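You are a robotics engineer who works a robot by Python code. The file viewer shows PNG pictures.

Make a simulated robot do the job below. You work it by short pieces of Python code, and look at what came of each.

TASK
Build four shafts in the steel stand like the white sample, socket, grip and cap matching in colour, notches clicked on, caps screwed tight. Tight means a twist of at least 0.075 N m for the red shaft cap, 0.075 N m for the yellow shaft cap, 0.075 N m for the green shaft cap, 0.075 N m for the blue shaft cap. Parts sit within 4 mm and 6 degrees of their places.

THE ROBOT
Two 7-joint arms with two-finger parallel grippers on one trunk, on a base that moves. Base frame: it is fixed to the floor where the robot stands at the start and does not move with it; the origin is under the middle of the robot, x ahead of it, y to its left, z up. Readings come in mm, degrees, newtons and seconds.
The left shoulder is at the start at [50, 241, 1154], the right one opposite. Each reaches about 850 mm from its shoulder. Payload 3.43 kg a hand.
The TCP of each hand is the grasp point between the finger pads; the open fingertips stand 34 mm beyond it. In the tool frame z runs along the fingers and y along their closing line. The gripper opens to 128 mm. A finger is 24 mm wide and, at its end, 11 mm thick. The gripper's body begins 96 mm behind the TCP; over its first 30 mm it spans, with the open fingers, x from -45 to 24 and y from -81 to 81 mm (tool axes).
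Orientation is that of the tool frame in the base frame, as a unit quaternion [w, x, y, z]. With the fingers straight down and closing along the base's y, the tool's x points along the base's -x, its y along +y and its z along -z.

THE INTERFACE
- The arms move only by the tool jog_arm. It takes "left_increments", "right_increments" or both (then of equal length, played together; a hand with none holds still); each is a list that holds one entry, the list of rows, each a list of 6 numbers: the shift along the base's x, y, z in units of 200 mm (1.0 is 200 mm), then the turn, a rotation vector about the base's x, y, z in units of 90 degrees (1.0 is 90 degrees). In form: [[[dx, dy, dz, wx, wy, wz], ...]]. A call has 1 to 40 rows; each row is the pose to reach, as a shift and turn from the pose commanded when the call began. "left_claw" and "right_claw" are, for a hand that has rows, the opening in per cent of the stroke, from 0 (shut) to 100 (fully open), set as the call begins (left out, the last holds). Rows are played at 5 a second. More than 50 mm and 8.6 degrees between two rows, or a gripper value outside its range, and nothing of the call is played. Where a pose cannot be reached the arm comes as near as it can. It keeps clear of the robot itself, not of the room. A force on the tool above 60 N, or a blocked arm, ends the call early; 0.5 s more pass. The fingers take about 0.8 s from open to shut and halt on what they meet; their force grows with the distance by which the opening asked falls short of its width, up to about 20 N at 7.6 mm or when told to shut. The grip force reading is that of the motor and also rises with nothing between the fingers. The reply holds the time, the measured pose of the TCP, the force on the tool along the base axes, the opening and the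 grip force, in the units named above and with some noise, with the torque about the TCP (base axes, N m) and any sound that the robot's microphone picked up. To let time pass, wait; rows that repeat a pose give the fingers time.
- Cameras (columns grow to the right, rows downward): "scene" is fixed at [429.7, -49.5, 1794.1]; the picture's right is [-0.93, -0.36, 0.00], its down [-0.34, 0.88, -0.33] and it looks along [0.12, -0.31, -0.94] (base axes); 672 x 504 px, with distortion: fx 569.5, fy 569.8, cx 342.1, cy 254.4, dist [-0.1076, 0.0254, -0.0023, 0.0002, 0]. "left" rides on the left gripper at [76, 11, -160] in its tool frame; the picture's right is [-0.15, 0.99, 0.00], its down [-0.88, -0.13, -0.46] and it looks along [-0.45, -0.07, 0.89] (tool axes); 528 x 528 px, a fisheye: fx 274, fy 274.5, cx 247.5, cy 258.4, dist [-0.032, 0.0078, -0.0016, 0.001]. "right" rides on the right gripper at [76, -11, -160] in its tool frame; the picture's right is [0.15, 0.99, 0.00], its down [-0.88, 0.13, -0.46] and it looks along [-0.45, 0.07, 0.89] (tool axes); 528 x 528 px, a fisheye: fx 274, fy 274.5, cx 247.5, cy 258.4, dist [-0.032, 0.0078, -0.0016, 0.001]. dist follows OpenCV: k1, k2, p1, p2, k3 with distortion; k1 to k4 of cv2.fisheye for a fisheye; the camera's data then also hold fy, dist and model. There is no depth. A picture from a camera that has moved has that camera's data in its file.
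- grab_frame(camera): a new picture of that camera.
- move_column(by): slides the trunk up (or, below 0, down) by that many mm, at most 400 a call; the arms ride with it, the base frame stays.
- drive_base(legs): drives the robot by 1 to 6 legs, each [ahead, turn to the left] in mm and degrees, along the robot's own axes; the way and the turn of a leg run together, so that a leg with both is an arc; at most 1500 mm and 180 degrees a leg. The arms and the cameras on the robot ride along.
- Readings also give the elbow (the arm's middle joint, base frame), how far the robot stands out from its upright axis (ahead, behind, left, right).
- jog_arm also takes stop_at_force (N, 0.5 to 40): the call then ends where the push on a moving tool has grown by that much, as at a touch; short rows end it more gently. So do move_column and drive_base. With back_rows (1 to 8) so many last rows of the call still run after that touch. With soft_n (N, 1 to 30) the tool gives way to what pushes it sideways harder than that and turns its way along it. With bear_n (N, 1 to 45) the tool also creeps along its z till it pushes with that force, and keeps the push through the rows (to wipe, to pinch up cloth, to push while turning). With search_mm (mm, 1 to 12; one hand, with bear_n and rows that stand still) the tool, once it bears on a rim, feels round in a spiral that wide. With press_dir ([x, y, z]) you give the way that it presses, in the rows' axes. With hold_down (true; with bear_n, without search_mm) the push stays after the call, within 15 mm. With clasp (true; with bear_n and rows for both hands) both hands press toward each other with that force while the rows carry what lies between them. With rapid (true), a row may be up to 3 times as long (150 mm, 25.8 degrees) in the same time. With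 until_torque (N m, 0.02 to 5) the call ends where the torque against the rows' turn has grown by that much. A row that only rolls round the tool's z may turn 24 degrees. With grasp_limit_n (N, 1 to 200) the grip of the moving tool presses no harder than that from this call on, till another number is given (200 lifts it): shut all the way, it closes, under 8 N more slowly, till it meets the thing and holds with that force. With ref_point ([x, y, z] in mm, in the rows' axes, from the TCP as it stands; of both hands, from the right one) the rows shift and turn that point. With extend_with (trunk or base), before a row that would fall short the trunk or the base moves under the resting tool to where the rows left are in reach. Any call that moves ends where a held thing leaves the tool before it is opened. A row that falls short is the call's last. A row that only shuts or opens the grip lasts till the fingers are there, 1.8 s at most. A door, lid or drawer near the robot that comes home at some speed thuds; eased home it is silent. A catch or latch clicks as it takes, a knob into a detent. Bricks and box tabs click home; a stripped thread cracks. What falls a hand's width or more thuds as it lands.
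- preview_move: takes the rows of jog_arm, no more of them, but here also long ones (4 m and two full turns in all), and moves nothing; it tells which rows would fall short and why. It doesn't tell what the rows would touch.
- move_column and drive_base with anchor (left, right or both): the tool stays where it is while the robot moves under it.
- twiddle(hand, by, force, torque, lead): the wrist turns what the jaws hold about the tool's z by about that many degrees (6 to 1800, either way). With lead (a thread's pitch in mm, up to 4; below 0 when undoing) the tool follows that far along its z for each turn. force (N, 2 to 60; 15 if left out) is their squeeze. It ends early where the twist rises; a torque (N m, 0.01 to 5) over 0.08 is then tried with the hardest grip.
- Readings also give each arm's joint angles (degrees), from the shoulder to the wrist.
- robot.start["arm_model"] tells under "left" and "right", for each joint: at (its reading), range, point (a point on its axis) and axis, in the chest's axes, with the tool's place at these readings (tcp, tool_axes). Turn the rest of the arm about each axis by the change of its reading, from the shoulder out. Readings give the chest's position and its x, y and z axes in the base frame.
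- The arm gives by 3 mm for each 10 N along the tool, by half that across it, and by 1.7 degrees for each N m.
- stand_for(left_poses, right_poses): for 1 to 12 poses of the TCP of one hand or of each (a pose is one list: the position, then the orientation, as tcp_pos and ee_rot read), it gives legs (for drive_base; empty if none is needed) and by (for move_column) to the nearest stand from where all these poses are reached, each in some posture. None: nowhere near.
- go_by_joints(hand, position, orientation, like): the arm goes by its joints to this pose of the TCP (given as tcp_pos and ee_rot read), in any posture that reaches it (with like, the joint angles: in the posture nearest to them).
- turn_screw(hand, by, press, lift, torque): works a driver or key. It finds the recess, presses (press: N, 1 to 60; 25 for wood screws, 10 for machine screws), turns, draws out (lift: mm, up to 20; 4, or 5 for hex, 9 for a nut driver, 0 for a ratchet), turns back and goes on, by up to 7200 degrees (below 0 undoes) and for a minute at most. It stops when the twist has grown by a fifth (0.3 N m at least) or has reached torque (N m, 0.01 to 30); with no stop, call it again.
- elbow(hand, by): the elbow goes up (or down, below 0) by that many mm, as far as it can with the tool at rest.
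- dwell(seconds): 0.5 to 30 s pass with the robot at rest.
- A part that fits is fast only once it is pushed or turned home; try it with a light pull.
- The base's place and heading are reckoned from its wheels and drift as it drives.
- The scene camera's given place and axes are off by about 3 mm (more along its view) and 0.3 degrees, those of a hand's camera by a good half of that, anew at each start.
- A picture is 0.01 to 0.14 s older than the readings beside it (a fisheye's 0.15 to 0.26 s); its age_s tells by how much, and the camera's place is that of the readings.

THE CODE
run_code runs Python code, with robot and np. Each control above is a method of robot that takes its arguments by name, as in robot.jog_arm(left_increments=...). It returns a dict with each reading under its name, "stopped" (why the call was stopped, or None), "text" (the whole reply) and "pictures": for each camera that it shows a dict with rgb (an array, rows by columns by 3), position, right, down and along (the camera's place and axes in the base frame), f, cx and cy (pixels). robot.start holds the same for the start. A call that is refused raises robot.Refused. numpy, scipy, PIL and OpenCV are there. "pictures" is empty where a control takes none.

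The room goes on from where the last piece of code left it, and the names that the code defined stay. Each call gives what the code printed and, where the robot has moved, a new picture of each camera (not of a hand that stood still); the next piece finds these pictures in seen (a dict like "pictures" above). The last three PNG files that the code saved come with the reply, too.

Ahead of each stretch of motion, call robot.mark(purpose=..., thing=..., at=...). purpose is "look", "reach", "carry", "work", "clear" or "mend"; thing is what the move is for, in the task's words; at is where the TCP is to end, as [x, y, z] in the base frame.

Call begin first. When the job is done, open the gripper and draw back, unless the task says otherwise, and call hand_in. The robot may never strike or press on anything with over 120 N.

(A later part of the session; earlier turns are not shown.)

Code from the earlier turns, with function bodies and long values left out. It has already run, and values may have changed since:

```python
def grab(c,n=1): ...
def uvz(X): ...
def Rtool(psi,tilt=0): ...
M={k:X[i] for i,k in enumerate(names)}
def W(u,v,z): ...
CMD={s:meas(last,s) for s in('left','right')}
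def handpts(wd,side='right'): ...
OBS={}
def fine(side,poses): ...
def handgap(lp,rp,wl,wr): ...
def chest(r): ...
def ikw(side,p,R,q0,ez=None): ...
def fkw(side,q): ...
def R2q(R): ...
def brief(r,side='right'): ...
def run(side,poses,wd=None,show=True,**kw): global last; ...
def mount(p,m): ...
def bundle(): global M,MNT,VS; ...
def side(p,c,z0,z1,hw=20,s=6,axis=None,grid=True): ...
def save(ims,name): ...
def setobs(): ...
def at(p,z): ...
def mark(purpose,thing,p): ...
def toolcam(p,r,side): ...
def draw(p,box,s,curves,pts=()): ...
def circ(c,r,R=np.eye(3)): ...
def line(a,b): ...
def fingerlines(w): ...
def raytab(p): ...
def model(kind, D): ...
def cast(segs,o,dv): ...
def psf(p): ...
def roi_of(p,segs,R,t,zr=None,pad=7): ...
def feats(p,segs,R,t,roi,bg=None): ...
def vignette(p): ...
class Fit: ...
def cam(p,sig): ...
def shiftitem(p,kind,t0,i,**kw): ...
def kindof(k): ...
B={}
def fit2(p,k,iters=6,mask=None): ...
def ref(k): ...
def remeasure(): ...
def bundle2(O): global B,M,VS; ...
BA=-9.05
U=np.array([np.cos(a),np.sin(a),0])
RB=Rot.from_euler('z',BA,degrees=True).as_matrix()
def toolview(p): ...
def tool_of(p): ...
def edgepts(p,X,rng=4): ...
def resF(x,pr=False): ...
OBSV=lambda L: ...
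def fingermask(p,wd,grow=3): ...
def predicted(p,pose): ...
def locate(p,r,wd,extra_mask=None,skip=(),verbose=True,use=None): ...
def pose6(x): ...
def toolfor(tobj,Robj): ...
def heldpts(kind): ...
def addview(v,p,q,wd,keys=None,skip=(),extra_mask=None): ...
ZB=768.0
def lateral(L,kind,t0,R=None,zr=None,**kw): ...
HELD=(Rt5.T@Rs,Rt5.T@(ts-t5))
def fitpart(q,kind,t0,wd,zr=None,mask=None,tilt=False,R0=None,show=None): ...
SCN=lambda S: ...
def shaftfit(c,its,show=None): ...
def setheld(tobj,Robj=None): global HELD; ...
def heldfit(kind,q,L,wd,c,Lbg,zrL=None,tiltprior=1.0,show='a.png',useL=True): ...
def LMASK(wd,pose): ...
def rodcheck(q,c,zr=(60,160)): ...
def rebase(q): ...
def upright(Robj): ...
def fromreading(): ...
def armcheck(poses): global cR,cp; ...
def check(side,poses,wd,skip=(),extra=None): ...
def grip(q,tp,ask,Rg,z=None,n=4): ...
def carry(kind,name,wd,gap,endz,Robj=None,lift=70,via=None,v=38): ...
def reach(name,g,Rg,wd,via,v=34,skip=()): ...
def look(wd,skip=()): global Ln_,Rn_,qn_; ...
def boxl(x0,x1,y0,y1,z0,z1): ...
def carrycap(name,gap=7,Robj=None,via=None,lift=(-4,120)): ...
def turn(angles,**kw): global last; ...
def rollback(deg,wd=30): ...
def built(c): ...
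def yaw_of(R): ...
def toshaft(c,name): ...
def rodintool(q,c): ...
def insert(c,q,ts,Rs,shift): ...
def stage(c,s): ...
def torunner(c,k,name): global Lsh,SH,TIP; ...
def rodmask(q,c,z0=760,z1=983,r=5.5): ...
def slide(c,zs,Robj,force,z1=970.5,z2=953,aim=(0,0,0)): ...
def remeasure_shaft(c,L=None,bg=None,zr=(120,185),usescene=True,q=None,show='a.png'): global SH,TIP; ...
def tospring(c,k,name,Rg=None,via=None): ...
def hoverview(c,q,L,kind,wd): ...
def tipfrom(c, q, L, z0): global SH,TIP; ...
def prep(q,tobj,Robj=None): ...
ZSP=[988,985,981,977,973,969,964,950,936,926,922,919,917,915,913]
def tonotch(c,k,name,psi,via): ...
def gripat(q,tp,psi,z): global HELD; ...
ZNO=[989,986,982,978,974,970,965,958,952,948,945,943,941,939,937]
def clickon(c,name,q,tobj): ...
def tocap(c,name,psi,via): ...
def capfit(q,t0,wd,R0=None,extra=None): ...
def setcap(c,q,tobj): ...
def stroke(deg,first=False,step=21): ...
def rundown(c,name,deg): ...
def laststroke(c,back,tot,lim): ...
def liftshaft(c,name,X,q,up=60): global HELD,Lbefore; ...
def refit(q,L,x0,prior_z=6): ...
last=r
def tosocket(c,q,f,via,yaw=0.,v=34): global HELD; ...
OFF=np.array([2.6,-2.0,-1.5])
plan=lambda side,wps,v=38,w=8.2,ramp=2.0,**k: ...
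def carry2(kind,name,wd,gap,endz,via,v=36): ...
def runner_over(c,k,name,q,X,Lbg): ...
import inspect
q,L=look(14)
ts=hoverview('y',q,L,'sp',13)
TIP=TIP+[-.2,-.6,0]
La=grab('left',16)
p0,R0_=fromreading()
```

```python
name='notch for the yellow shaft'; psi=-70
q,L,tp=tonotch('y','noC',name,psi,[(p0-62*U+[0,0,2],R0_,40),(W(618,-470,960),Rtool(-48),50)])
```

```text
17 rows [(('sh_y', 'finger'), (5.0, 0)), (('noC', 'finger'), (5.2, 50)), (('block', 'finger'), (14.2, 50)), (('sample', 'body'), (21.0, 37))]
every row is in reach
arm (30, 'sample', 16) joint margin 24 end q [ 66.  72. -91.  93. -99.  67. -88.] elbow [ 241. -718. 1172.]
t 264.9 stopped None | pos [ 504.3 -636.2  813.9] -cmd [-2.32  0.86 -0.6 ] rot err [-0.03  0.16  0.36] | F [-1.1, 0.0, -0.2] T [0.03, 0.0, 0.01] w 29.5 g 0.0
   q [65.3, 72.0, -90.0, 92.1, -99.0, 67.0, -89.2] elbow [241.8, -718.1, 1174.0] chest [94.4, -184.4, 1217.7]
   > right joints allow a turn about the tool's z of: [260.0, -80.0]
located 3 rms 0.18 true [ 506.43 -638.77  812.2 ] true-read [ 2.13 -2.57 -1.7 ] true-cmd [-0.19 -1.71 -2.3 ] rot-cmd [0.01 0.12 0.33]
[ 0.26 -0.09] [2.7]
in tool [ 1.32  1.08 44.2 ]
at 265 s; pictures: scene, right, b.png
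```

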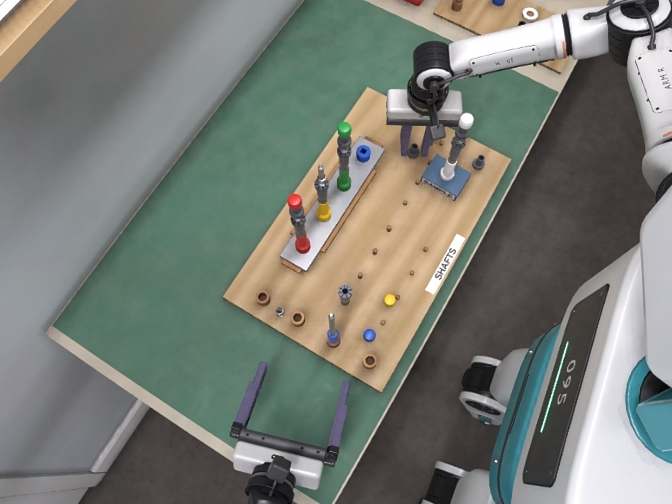

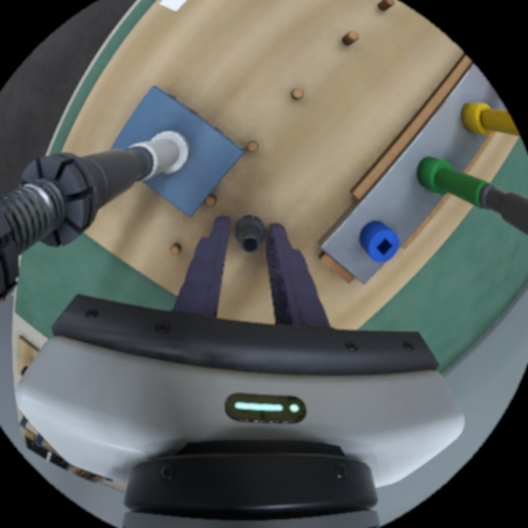

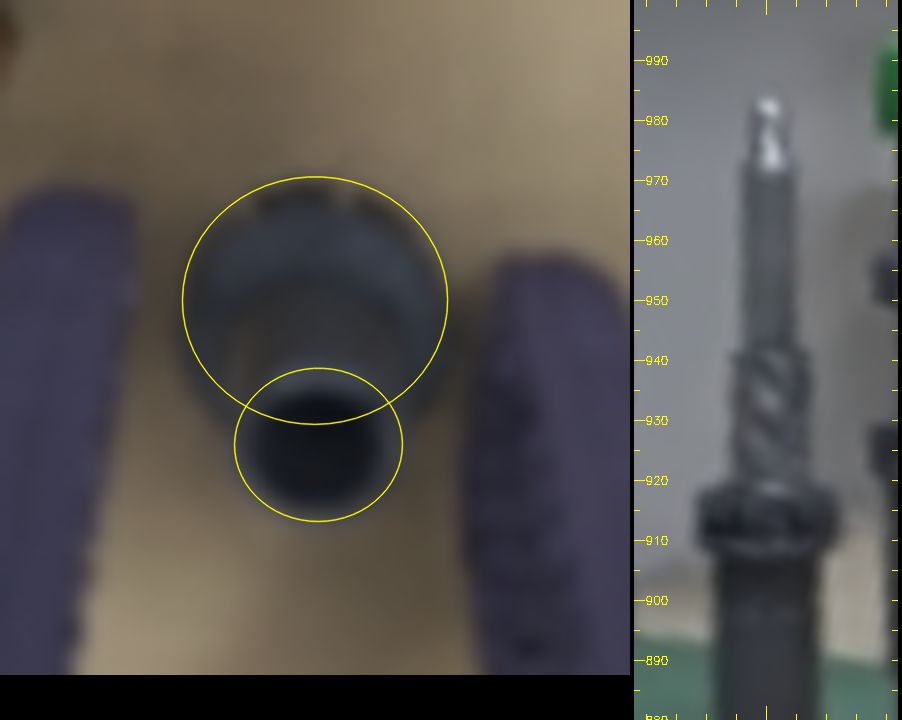

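```python
g=gripat(q,tp,psi,814.5); print('w',last['right_gripper_width']); assert 11<last['right_gripper_width']<14.5
OBS.pop('noC')
carry2('no',name,13,10,988,[(at(g,935),Rtool(psi),35),(W(620,-420,1032),Rtool(-35),60)])
q,L=look(13); ts=hoverview('y',q,L,'no',12.5)
```

```text
t 265.7 stopped None | pos [ 504.7 -635.1  816.2] -cmd [-2.09  2.02  1.7 ] rot err [-0.03  0.16  0.36] | F [-0.7, 0.8, 0.3] T [0.01, 0.0, 0.04] w 12.8 g 20.1
   q [65.5, 72.0, -89.8, 92.5, -99.0, 67.4, -88.8] elbow [241.8, -718.1, 1174.0] chest [94.4, -184.4, 1217.7]
   > right joints allow a turn about the tool's z of: [260.0, -80.0]
w 12.8
18 rows [(('sh_y', 'held'), (11.4, 53)), (('sample', 'body'), (21.2, 13)), (('block', 'finger'), (21.4, 0)), (('sh_y', 'finger'), (22.0, 53))]
every row is in reach
arm (32, 'sample', 0) joint margin 12 end q [  90.   41.  -80.   84.  -91.  101. -129.] elbow [ 384. -620. 1222.]
t 269.8 stopped None | pos [ 617.4 -438.1 1041.2] -cmd [-2.35  2.25  1.8 ] rot err [ 0.24  0.1  -0.13] | F [0.7, -0.5, -0.9] T [0.03, 0.0, 0.01] w 12.8 g 20.0
   q [89.7, 41.5, -79.1, 84.3, -91.1, 100.5, -128.8] elbow [386.3, -622.5, 1224.2] chest [94.1, -184.6, 1219.9]
   > right joints allow a turn about the tool's z of: [300.0, -40.0]
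located 9 rms 0.16 true [ 618.73 -440.1  1040.29] true-read [ 1.33 -2.   -0.91] true-cmd [-1.03  0.26  0.89] rot-cmd [ 0.24  0.08 -0.32]
bottom-tip [-1.09  0.45 10.89]
at 270 s; pictures: scene, right, b.png
```

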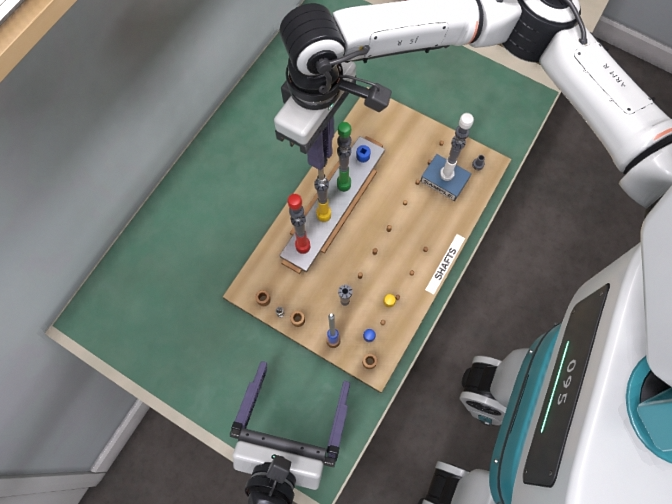

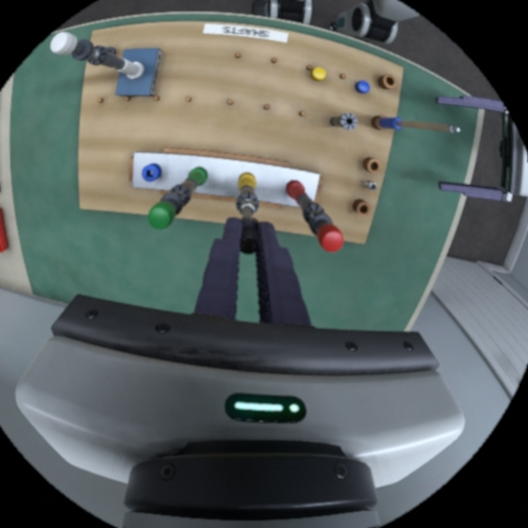

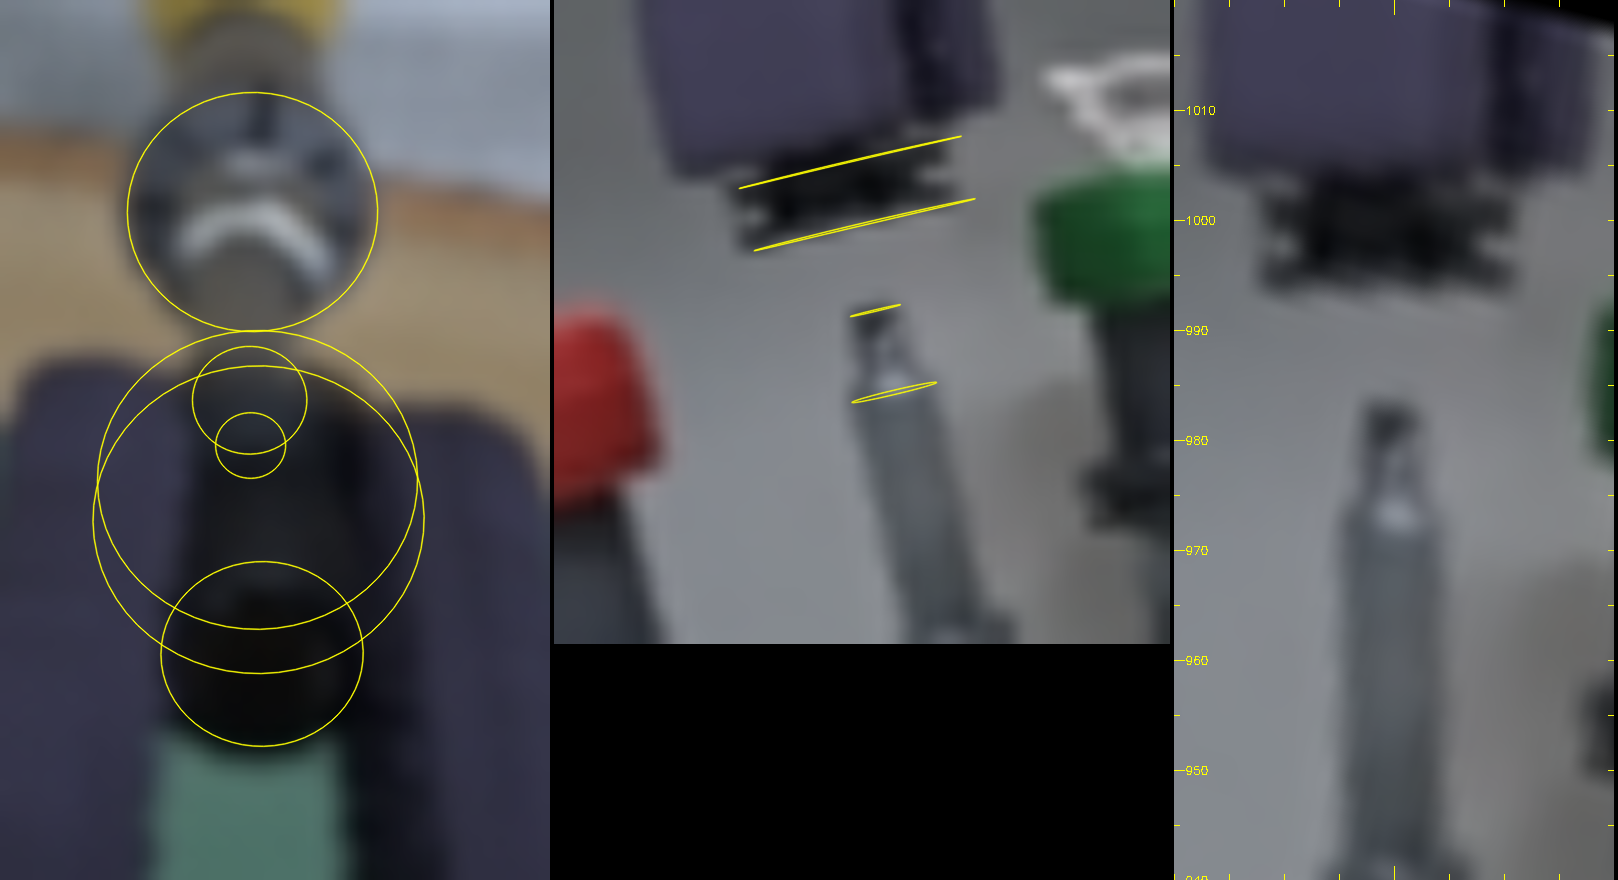

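```python
def clickon(c,name,q,tobj):
    prep(q,tobj)
    r=slide(c,ZNO,RB,7); heard='snap' in r['text'] or 'click' in r['text']
    lag=0 if r['stopped'] else max(0,last['right_tcp_pos'][2]+OFF[2]-CMD['right'][0][2])
    La=grab('left',16); zb=last['right_tcp_pos'][2]+OFF[2]-HELD[1][2]; print('bottom z about',zb,'snap',heard,'lag',lag)
    if zb>947 or not heard:
        save([side(OBSV(La),B['so_'+c],790,1000,22,5),side(OBSV(La),M['sample'],790,1000,22,5)],'a.png'); return None
    p0,R0_=fromreading(); mark('work',name,p0)
    r=run('right',[(p0+[0,0,lag+z],R0_) for z in(3,4.5,4.5)])
    Lb=grab('left',16)
    save([side(OBSV(La),B['so_'+c],790,1000,22,5),side(OBSV(Lb),B['so_'+c],790,1000,22,5),side(OBSV(Lb),M['sample'],790,1000,22,5)],'a.png')
    return p0+[0,0,lag],R0_
TIP=TIP+[.35,-.2,0]
res=clickon('y',name,q,ts+[1.4,0,0])
```

```text
t 273.7 stopped stopped in row 15 (right hand): the force on the tool changed by as much as was asked; the commanded pose now lies on the row's line, as far along as the tool got | pos [ 616.2 -437.3  990.6] -cmd [-2.35  2.66  6.9 ] rot err [-0.25 -0.21  0.33] | F [-0.4, 0.3, 0.7] T [-0.04, -0.02, 0.02] w 12.8 g 20.0
   q [84.7, 41.9, -81.0, 85.7, -94.6, 95.2, -128.8] elbow [380.6, -624.0, 1202.7] chest [94.1, -184.6, 1219.9]
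   > right joints allow a turn about the tool's z of: [300.0, -40.0]
   > heard: snap
   > stopped in row 15 (right hand): the force on the tool changed by as much as was asked; the commanded pose now lies on the row's line, as far along as the tool got
bottom z about 942.4019599692298 snap True lag 0
t 274.3 stopped None | pos [ 616.9 -436.4  994.4] -cmd [-1.9  2.9  0.8] rot err [0. 0. 0.] | F [0.5, 0.1, -1.1] T [-0.01, 0.01, 0.0] w 12.8 g 20.0
   q [85.1, 41.8, -80.8, 85.4, -94.4, 95.6, -128.9] elbow [379.7, -621.8, 1203.0] chest [94.2, -184.6, 1219.9]
   > right joints allow a turn about the tool's z of: [300.0, -40.0]
at 274 s; pictures: scene, right, a.png
```

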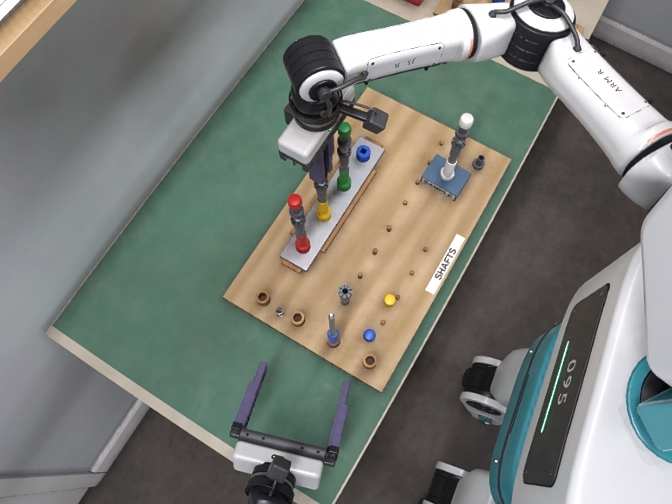

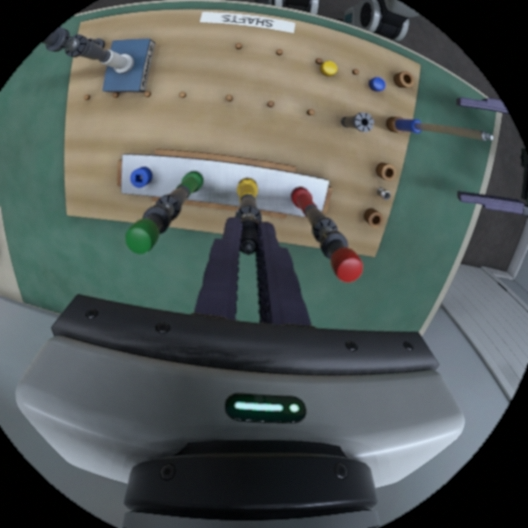

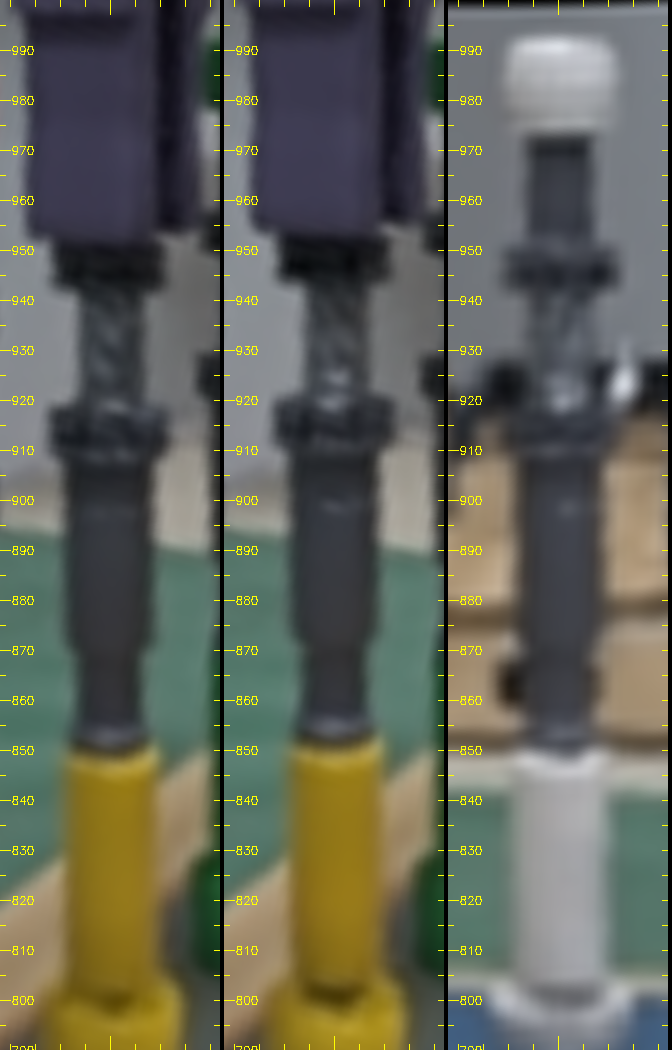

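```python
Lb=grab('left',20)
save([side(OBSV(La),B['so_y'],790,1000,22,5),side(OBSV(Lb),B['so_y'],790,1000,22,5),side(OBSV(Lb),M['sample'],790,1000,22,5)],'a.png')
for k in OBS:
    if k not in('block',): print(k,[ (uvz(at(np.r_[c_,0],0))[:2].round(),r_,z_) for c_,r_,z_ in OBS[k]][:3])
```

```text
so_y [(array([ 681., -337.]), 14, 800)]
cap_y [(array([ 491., -255.]), 11, 785)]
sh_b [(array([ 541., -140.]), 4.5, 971), (array([ 541., -140.]), 9, 837), (array([ 541., -140.]), 12.5, 789)]
so_b [(array([ 681., -487.]), 14, 800)]
cap_b [(array([ 490., -181.]), 11, 785)]
so_r [(array([ 681., -262.]), 14, 800)]
so_g [(array([ 681., -413.]), 14, 800)]
ru3 [(array([ 561., -215.]), 12.5, 836)]
noA [(array([ 475., -596.]), 6.5, 799), (array([ 475., -596.]), 12, 776)]
spD [(array([ 650., -134.]), 7, 792)]
pg0 [(array([ 481., -215.]), 4, 775)]
pg2 [(array([ 481., -325.]), 4, 775)]
pg3 [(array([ 481., -380.]), 4, 775)]
pg4 [(array([ 562., -445.]), 4, 775)]
pg7 [(array([ 562., -601.]), 4, 775)]
pg1 [(array([ 481., -270.]), 4, 775)]
sample [(array([ 518., -529.]), 12, 993)]
ho_g [(array([ 691., -140.]), 12.5, 789)]
sh_g [(array([ 681., -412.]), 12.3, 993.5)]
ho_r [(array([ 616., -139.]), 12.5, 789)]
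sh_r [(array([ 681., -262.]), 12.3, 993.5)]
ho_y [(array([ 466., -139.]), 12.5, 789)]
sh_y [(array([ 681., -337.]), 4.6, 983.5), (array([ 681., -337.]), 9.2, 850), (array([ 681., -337.]), 12.3, 918)]
at 274 s; pictures: a.png
```

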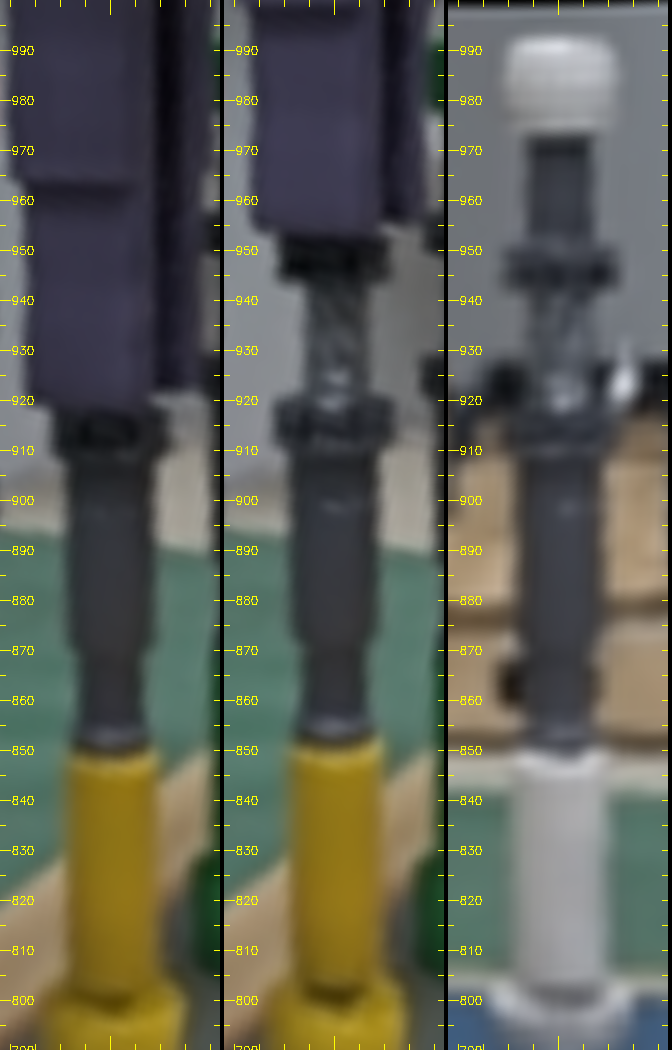

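```python
p0,R0_=res
r=run('right',[(p0+[0,0,1.5],R0_),(p0-[0,0,.5],R0_)])
name='yellow cap'; psi=BA+45
p0,R0_=fromreading()
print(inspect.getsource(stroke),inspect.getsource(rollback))
q,L,tp=tocap('y',name,psi,[(p0-55*U+[0,0,3],R0_,35)])
```

```text
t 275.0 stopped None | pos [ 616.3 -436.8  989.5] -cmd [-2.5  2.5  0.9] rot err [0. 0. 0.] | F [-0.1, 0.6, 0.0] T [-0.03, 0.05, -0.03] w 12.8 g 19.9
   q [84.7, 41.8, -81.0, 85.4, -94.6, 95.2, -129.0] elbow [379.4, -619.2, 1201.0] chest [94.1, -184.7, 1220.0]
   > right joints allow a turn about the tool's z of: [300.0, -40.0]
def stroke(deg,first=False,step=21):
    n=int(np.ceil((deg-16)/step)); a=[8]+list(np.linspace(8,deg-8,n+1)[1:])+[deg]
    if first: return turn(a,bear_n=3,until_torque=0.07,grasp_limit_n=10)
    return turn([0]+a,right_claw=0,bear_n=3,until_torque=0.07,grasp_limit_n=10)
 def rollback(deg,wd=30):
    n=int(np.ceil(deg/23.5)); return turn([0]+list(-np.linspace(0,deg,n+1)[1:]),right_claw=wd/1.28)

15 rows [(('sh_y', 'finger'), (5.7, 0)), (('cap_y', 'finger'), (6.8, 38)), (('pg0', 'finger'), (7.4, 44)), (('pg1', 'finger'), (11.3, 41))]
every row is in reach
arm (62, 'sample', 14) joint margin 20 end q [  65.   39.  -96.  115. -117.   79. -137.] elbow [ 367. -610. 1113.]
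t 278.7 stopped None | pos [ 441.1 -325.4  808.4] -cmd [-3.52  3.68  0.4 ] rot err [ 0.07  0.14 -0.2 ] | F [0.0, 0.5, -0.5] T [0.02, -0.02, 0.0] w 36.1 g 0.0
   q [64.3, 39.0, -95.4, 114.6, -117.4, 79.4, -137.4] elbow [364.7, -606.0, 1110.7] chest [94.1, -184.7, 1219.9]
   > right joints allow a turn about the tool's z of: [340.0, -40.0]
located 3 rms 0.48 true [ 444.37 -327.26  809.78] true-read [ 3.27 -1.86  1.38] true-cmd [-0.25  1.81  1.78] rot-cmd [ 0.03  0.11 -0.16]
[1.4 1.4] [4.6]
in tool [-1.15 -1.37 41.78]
at 279 s; pictures: scene, right, b.png
```

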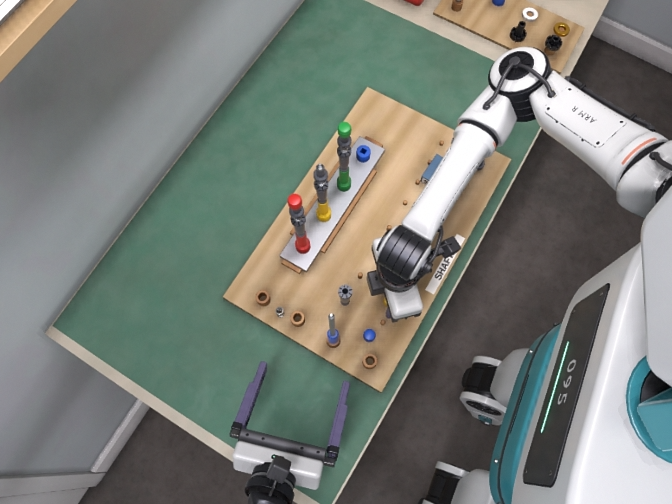

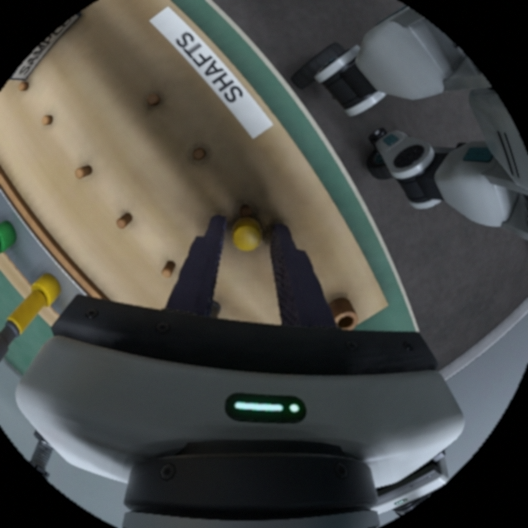

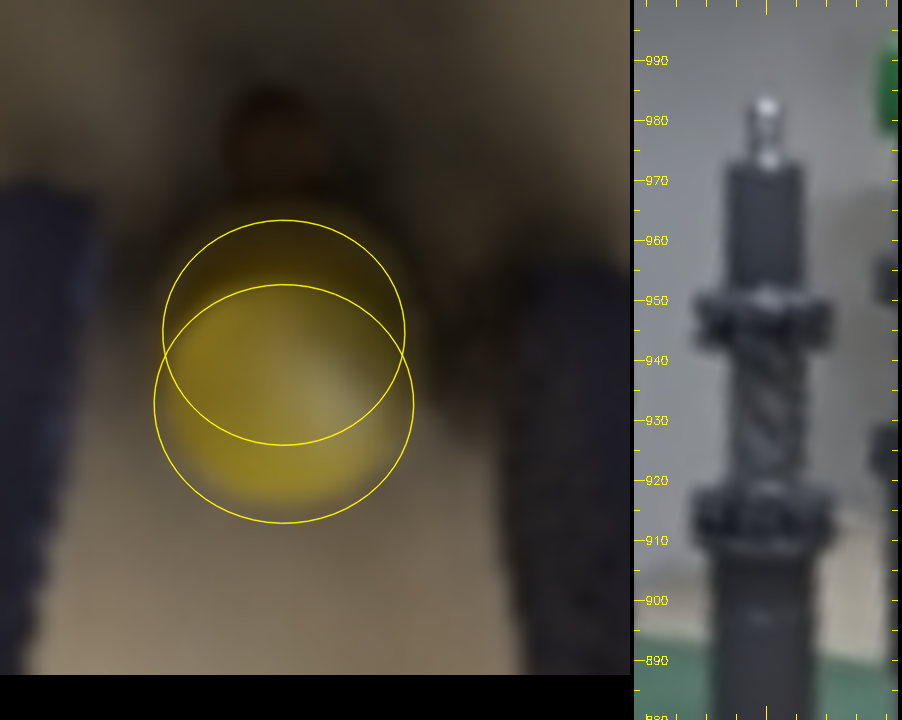

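```python
t,R=tool_of(q); dz=last['right_tcp_pos'][2]+OFF[2]-t[2]
q=dict(q,position=np.array(q['position'])+[0,0,dz])
tp=capfit(q,at(B['cap_y'],ZB),36)
t,R=tool_of(q); print('in tool',R.T@(tp-t),t)
qq=dict(q,rgb=np.clip(q['avg']*2.2,0,255).astype(np.uint8))
save([draw(qq,(215,195,285,270),9,[circ(tp,10.7),circ(tp+[0,0,16],10.7)])],'b.png')
```

```text
cap [-0.57 -0.56] [3.2]
in tool [ 1.6 -1.8 38.9] [ 444.37 -327.26  806.9 ]
at 279 s; pictures: b.png
```

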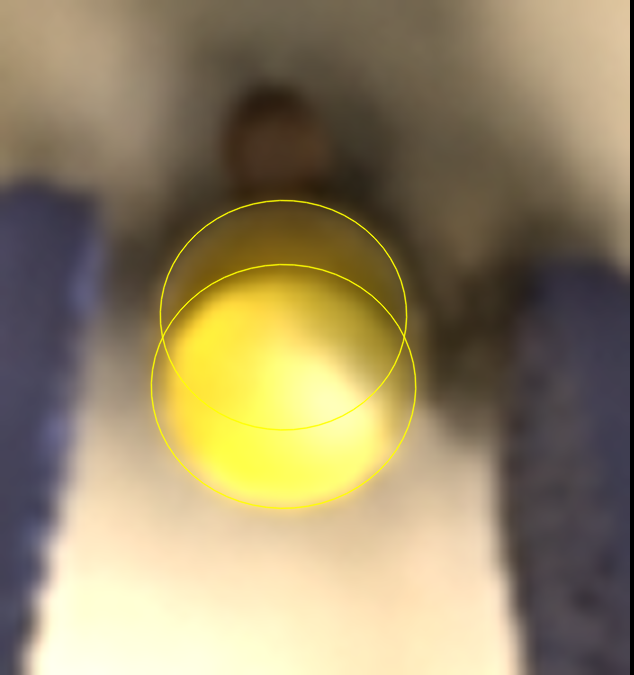

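```python
g=gripat(q,tp,psi,807.5); print('w',last['right_gripper_width']); assert 19<last['right_gripper_width']<23
OBS.pop('cap_y'); TIP=at(B['so_y'],982.7)+[.1,-.3,0]
carry2('cap',name,21,7,1015,[(at(g,920),Rtool(psi-10),40),(W(610,-320,1040),Rtool(BA+5),55)])
q,L=look(21); ts=hoverview('y',q,L,'cap',21)
```

```text
t 279.6 stopped None | pos [ 440.4 -330.9  809.9] -cmd [-3.65 -1.26  2.4 ] rot err [-0.04  0.11  0.16] | F [-0.1, 0.5, -0.8] T [0.0, 0.02, -0.04] w 20.8 g 20.0
   q [64.5, 39.6, -95.4, 114.9, -117.2, 79.3, -138.2] elbow [366.8, -612.4, 1111.3] chest [94.1, -184.7, 1219.9]
   > right joints allow a turn about the tool's z of: [340.0, -40.0]
w 20.8
16 rows [(('pg1', 'held'), (2.6, 3)), (('pg1', 'finger'), (4.3, 0)), (('sh_y', 'held'), (9.7, 47)), (('pg0', 'finger'), (13.3, 0))]
every row is in reach
arm (62, 'sample', 0) joint margin 12 end q [  88.   41.  -78.   84.  -93.  100. -129.] elbow [ 384. -620. 1214.]
t 283.0 stopped None | pos [ 619.  -440.4 1031.1] -cmd [-1.05 -0.15  1.  ] rot err [-0.22  0.13 -0.01] | F [-0.6, 0.2, -0.6] T [0.03, -0.01, 0.01] w 20.8 g 19.9
   q [87.5, 41.0, -77.8, 83.5, -93.1, 100.4, -129.8] elbow [382.8, -619.2, 1215.8] chest [94.7, -184.4, 1221.3]
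   > right joints allow a turn about the tool's z of: [300.0, -40.0]
located 8 rms 0.12 true [ 621.33 -440.98 1032.  ] true-read [ 2.33 -0.58  0.9 ] true-cmd [ 1.27 -0.72  1.9 ] rot-cmd [-0.1   0.17 -0.02]
bottom-tip [ 1.15 -0.79  8.9 ]
at 283 s; pictures: scene, right, b.png
```

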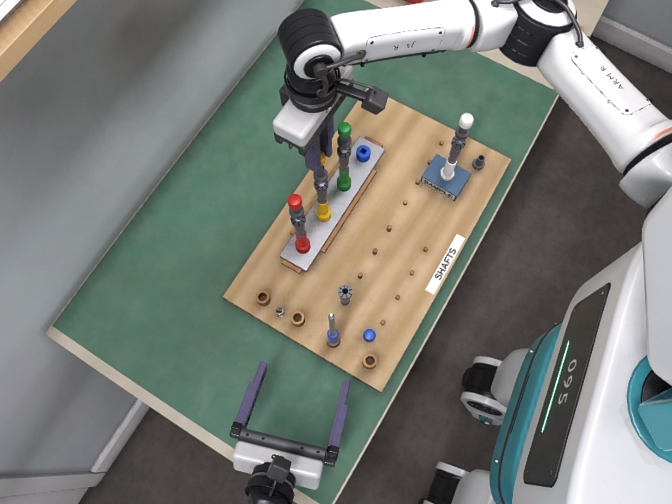

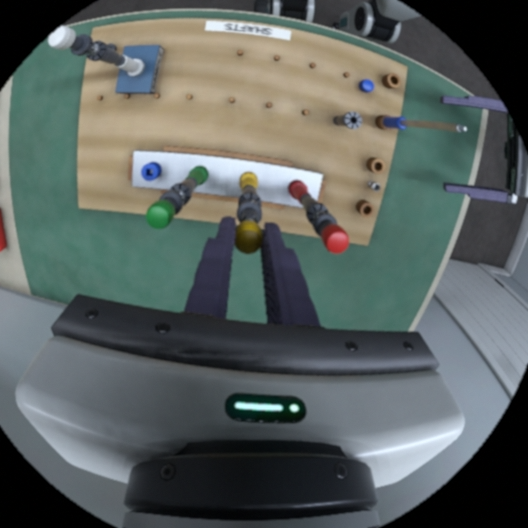

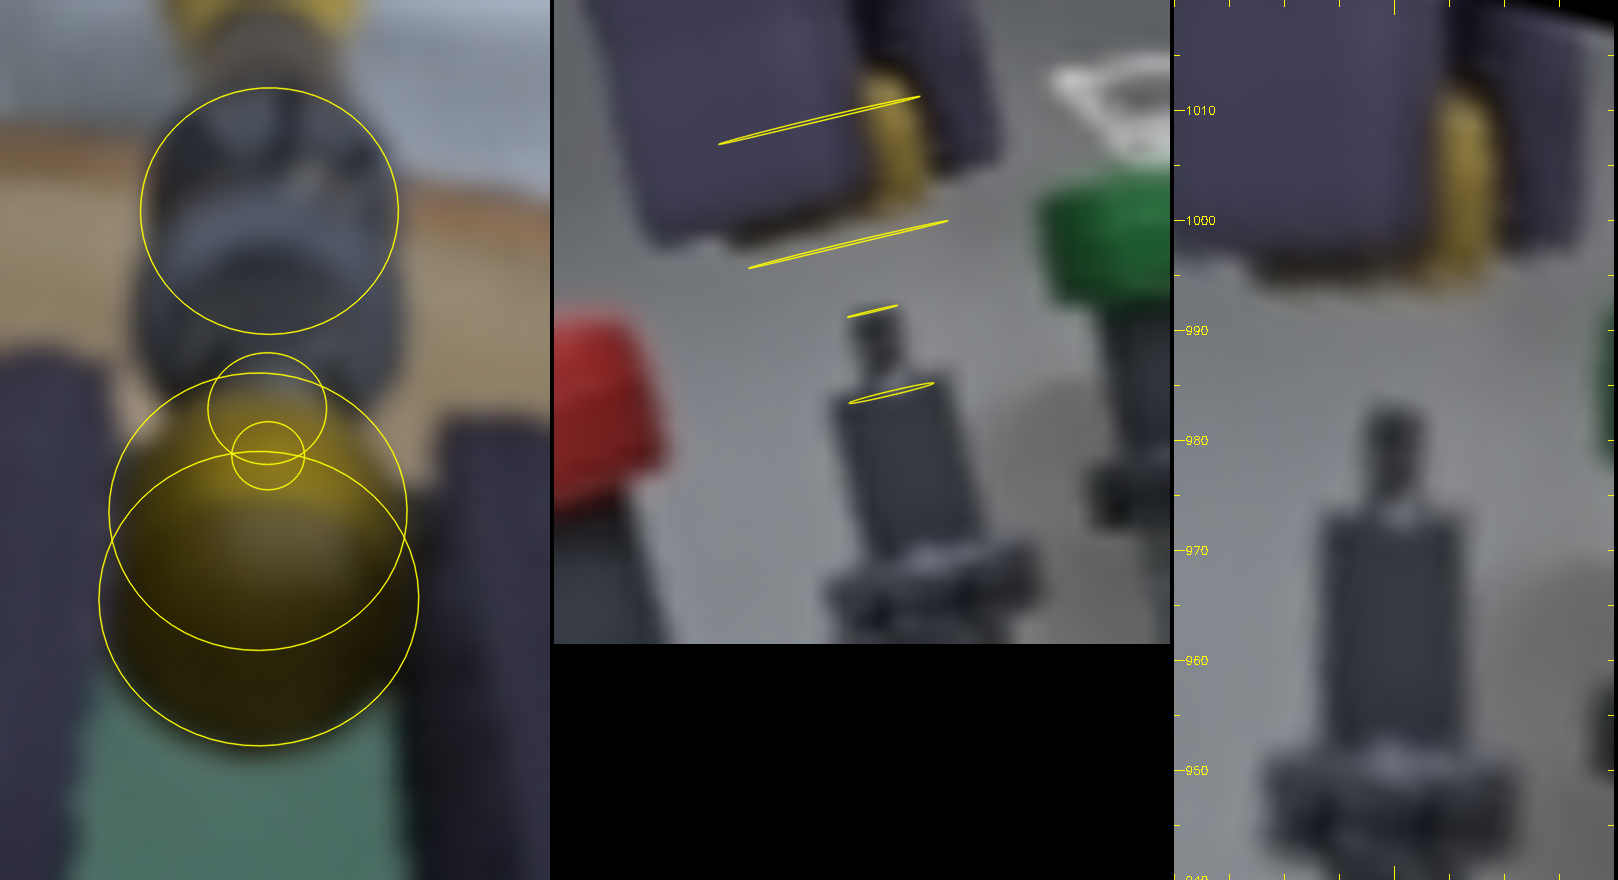

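```python
L,zb=setcap('y',q,ts+[1.2,0,0])
print(last['right_joint angles'])
```

```text
t 285.2 stopped stopped in row 8 (right hand): the force on the tool changed by as much as was asked; the commanded pose now lies on the row's line, as far along as the tool got | pos [ 616.2 -438.7 1018.3] -cmd [-2.65  1.55  6.9 ] rot err [ 0.32 -0.37  0.1 ] | F [0.1, -0.4, 0.1] T [0.04, -0.01, 0.0] w 20.8 g 20.5
   q [85.9, 42.0, -78.0, 85.4, -93.8, 98.5, -129.1] elbow [383.9, -624.7, 1207.2] chest [94.8, -184.3, 1221.3]
   > right joints allow a turn about the tool's z of: [300.0, -40.0]
   > stopped in row 8 (right hand): the force on the tool changed by as much as was asked; the commanded pose now lies on the row's line, as far along as the tool got
cap bottom z 976.4036006603939
[85.9, 42.0, -78.0, 85.4, -93.8, 98.5, -129.1]
at 285 s; pictures: scene, right, a.png
```

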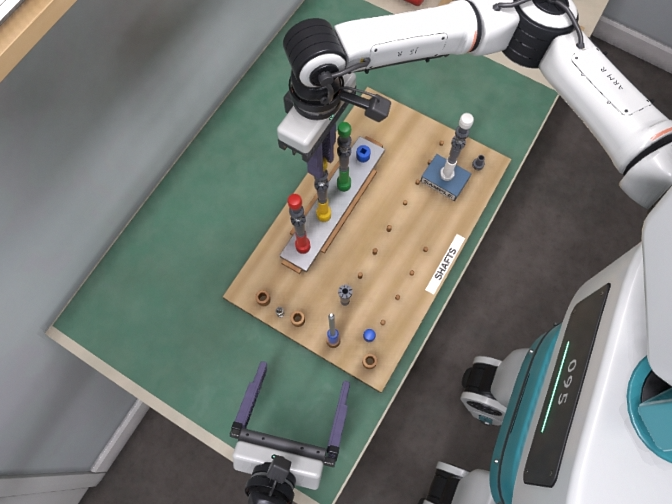

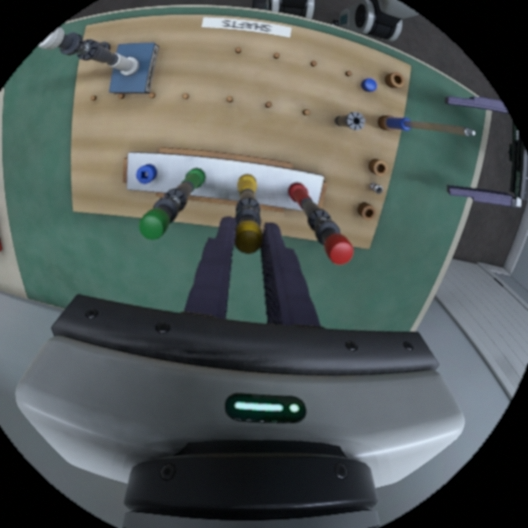

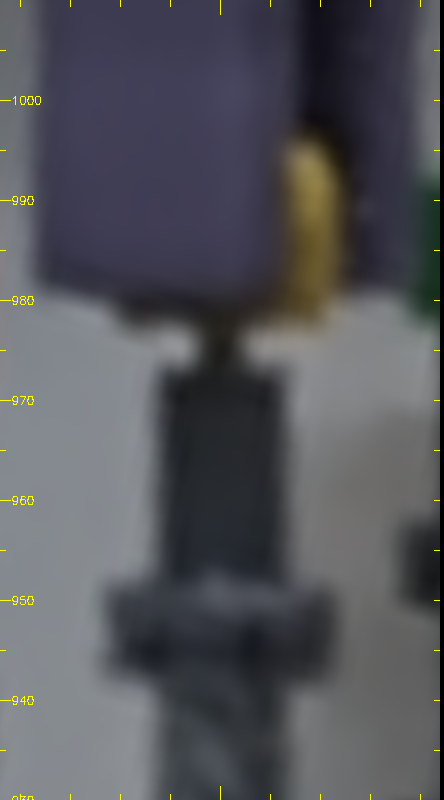

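```python
r,tot=rundown('y',name,285)
```

```text
t 288.7 stopped None | pos [ 617.4 -438.2 1016.5] -cmd [-2.6  2.   1.5] rot err [0. 0. 0.] | F [-0.2, 0.0, 1.5] T [0.06, 0.0, 0.02] w 21.1 g 11.1
   q [79.3, 40.2, -67.8, 84.8, -99.6, 104.1, 155.1] elbow [383.4, -617.9, 1182.2] chest [94.5, -184.3, 1221.3]
   > right joints allow a turn about the tool's z of: [20.0, -320.0]
turned 284.2 dz -1.8
t 292.6 stopped None | pos [ 615.5 -438.7 1016.5] -cmd [-2.6  2.   1.5] rot err [0. 0. 0.] | F [0.9, 0.5, -0.2] T [0.0, -0.01, -0.01] w 30.2 g 0.0
   q [84.3, 41.8, -75.9, 85.6, -95.3, 99.6, -129.4] elbow [379.9, -620.6, 1203.8] chest [94.8, -184.3, 1221.3]
   > right joints allow a turn about the tool's z of: [300.0, -40.0]
turned -284.5 dz 0.0
t 297.3 stopped None | pos [ 616.1 -441.1 1014.6] -cmd [-2.6  2.   1.5] rot err [0. 0. 0.] | F [0.1, -0.5, 2.6] T [0.06, 0.01, -0.01] w 21.2 g 9.8
   q [76.5, 39.6, -63.9, 85.2, -102.0, 105.9, 154.7] elbow [384.8, -613.4, 1170.8] chest [94.6, -184.3, 1221.3]
   > right joints allow a turn about the tool's z of: [20.0, -320.0]
turned 284.1 dz -1.9
t 301.0 stopped None | pos [ 617.4 -440.3 1014.3] -cmd [-2.6  2.   1.5] rot err [0. 0. 0.] | F [0.3, -0.9, -0.2] T [0.0, 0.01, 0.01] w 30.4 g 0.0
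   q [83.9, 41.7, -75.9, 85.3, -95.5, 99.3, -129.8] elbow [381.7, -624.2, 1198.3] chest [95.8, -185.4, 1222.8]
   > right joints allow a turn about the tool's z of: [300.0, -40.0]
turned -284.5 dz -0.3
t 305.7 stopped None | pos [ 617.2 -438.5 1012.1] -cmd [-2.6  2.   1.5] rot err [0. 0. 0.] | F [0.3, 1.0, 2.6] T [0.01, 0.0, 0.0] w 21.1 g 9.7
   q [75.8, 39.5, -63.5, 85.2, -102.7, 105.8, 154.5] elbow [382.9, -614.2, 1170.4] chest [95.6, -185.4, 1222.8]
   > right joints allow a turn about the tool's z of: [20.0, -320.0]
turned 284.3 dz -2.2
total 852.5999999999999
at 306 s; pictures: scene, right, a.png
```

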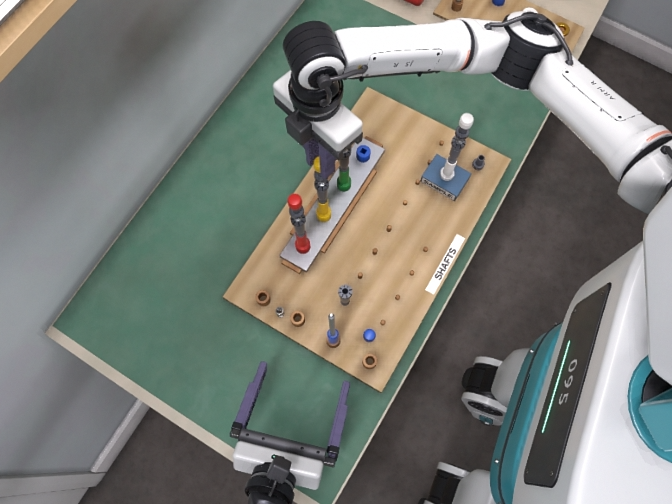

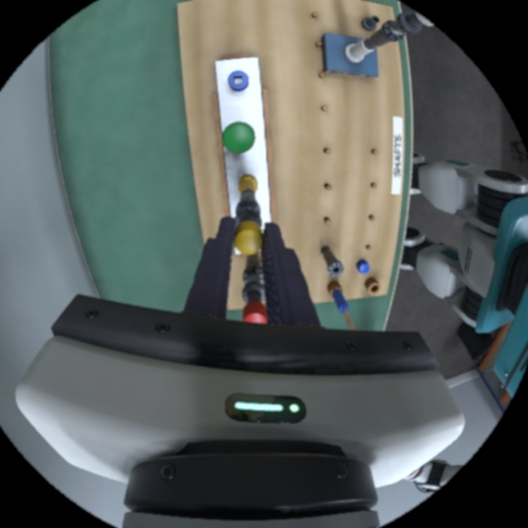

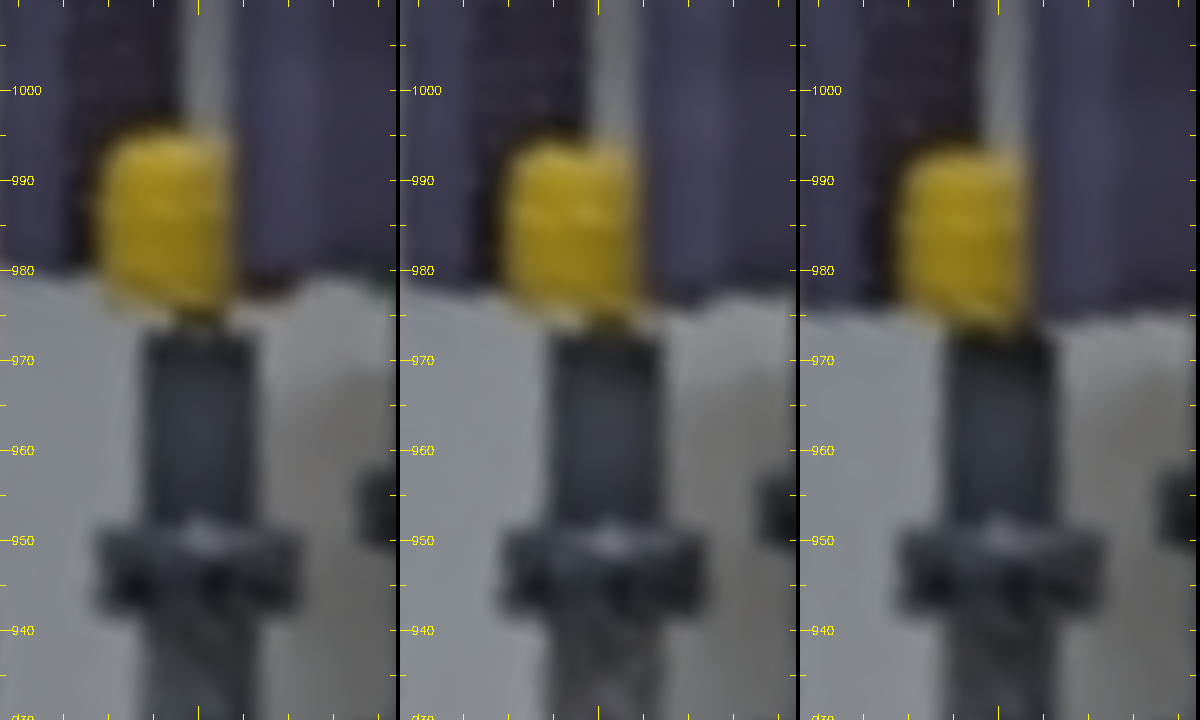

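```python
r=laststroke('y',285,tot,288)
print(r['right_ft_torque'],r['stopped'])
```

```text
t 309.2 stopped None | pos [ 618.  -437.9 1012.6] -cmd [-2.6  2.   1.5] rot err [0. 0. 0.] | F [0.3, -0.2, -0.4] T [-0.01, -0.03, -0.02] w 30.4 g 0.1
   q [83.8, 41.5, -76.0, 84.8, -95.4, 99.1, -129.8] elbow [385.4, -620.0, 1200.2] chest [95.9, -185.4, 1222.8]
   > right joints allow a turn about the tool's z of: [300.0, -40.0]
turned -284.3 dz 0.5
t 315.1 stopped stopped in row 20 (right hand): the torque grew by the amount asked; the commanded pose is now the measured one | pos [ 616.  -438.  1011.7] -cmd [-2.6  2.   1.5] rot err [0. 0. 0.] | F [0.6, -0.7, 0.7] T [-0.01, 0.0, 0.08] w 21.0 g 20.3
   q [77.9, 39.7, -67.1, 84.7, -100.9, 104.2, 93.9] elbow [384.4, -616.8, 1176.1] chest [95.8, -185.4, 1222.7]
   > right joints allow a turn about the tool's z of: [80.0, -260.0]
   > stopped in row 20 (right hand): the torque grew by the amount asked; the commanded pose is now the measured one
turned 223.7 dz -0.9
[-0.01, 0.0, 0.08] stopped in row 20 (right hand): the torque grew by the amount asked; the commanded pose is now the measured one
at 315 s; pictures: scene, right, a.png
```

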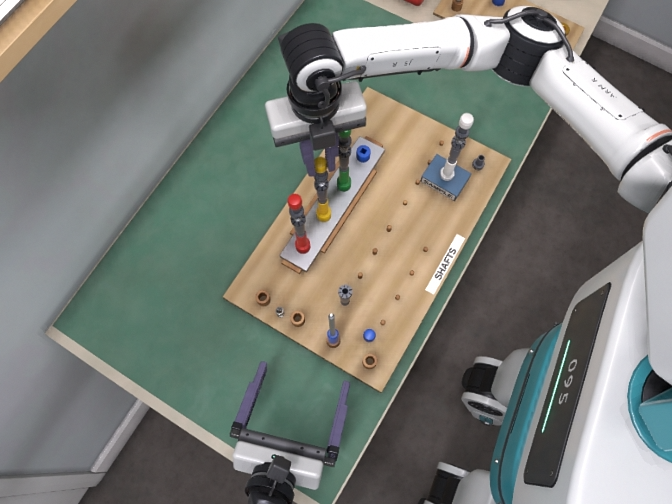

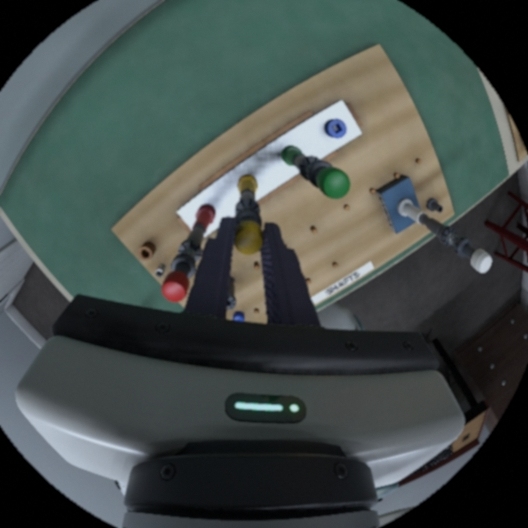

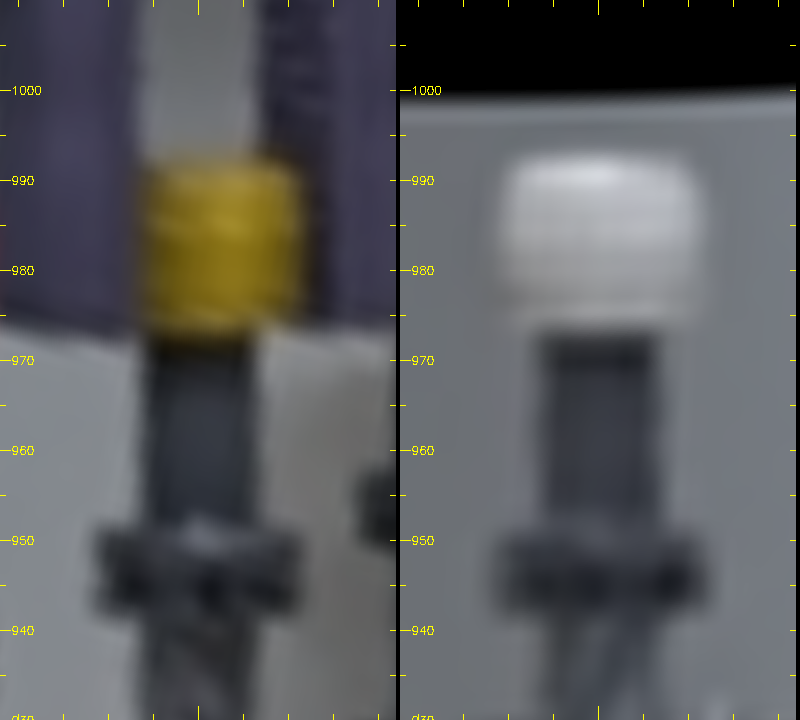

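```python
r=turn([3,6,9,9])
print(r['text'][-700:])
```

```text
t 316.2 stopped None | pos [ 616.3 -437.7 1011.7] -cmd [-2.6  2.   1.5] rot err [0. 0. 0.] | F [-0.1, -0.3, -0.8] T [-0.02, 0.02, 0.11] w 21.0 g 20.0
   q [80.3, 40.2, -70.7, 84.6, -98.8, 102.4, 103.1] elbow [384.2, -616.8, 1186.6] chest [95.8, -185.5, 1222.6]
   > right joints allow a turn about the tool's z of: [70.0, -270.0]
turned 9.2 dz 0.0
53.2, -71.1, 98.3, 125.1, -33.3, 98.1]
left_elbow: [284.1, 291.0, 1070.4]
right_tcp_pos: [616.3, -437.7, 1011.7]
right_ee_rot: [0.002, 0.858, -0.514, -0.001]
right_wrist_force: [-0.1, -0.3, -0.8]
right_ft_torque: [-0.02, 0.02, 0.11]
right_gripper_width: 21.0
right_grasp_force: 20.0
right_joint angles: [80.3, 40.2, -70.7, 84.6, -98.8, 102.4, 103.1]
right_elbow: [384.2, -616.8, 1186.6]
right joints allow a turn about the tool's z of: [70.0, -270.0]
trunk travel left (down, up): [-394.0, 7.0]
robot x, y, heading: [95.5, -184.0, -0.9]
stands out: [597.0, 280.0, 547.0, 498.0]
chest position: [95.8, -185.5, 1222.6]
chest axes: [[0.9999, -0.0142, 0.0], [0.0142, 0.9999, 0.0001], [0.0, -0.0001, 1.0]]
at 316 s; pictures: scene, right
```

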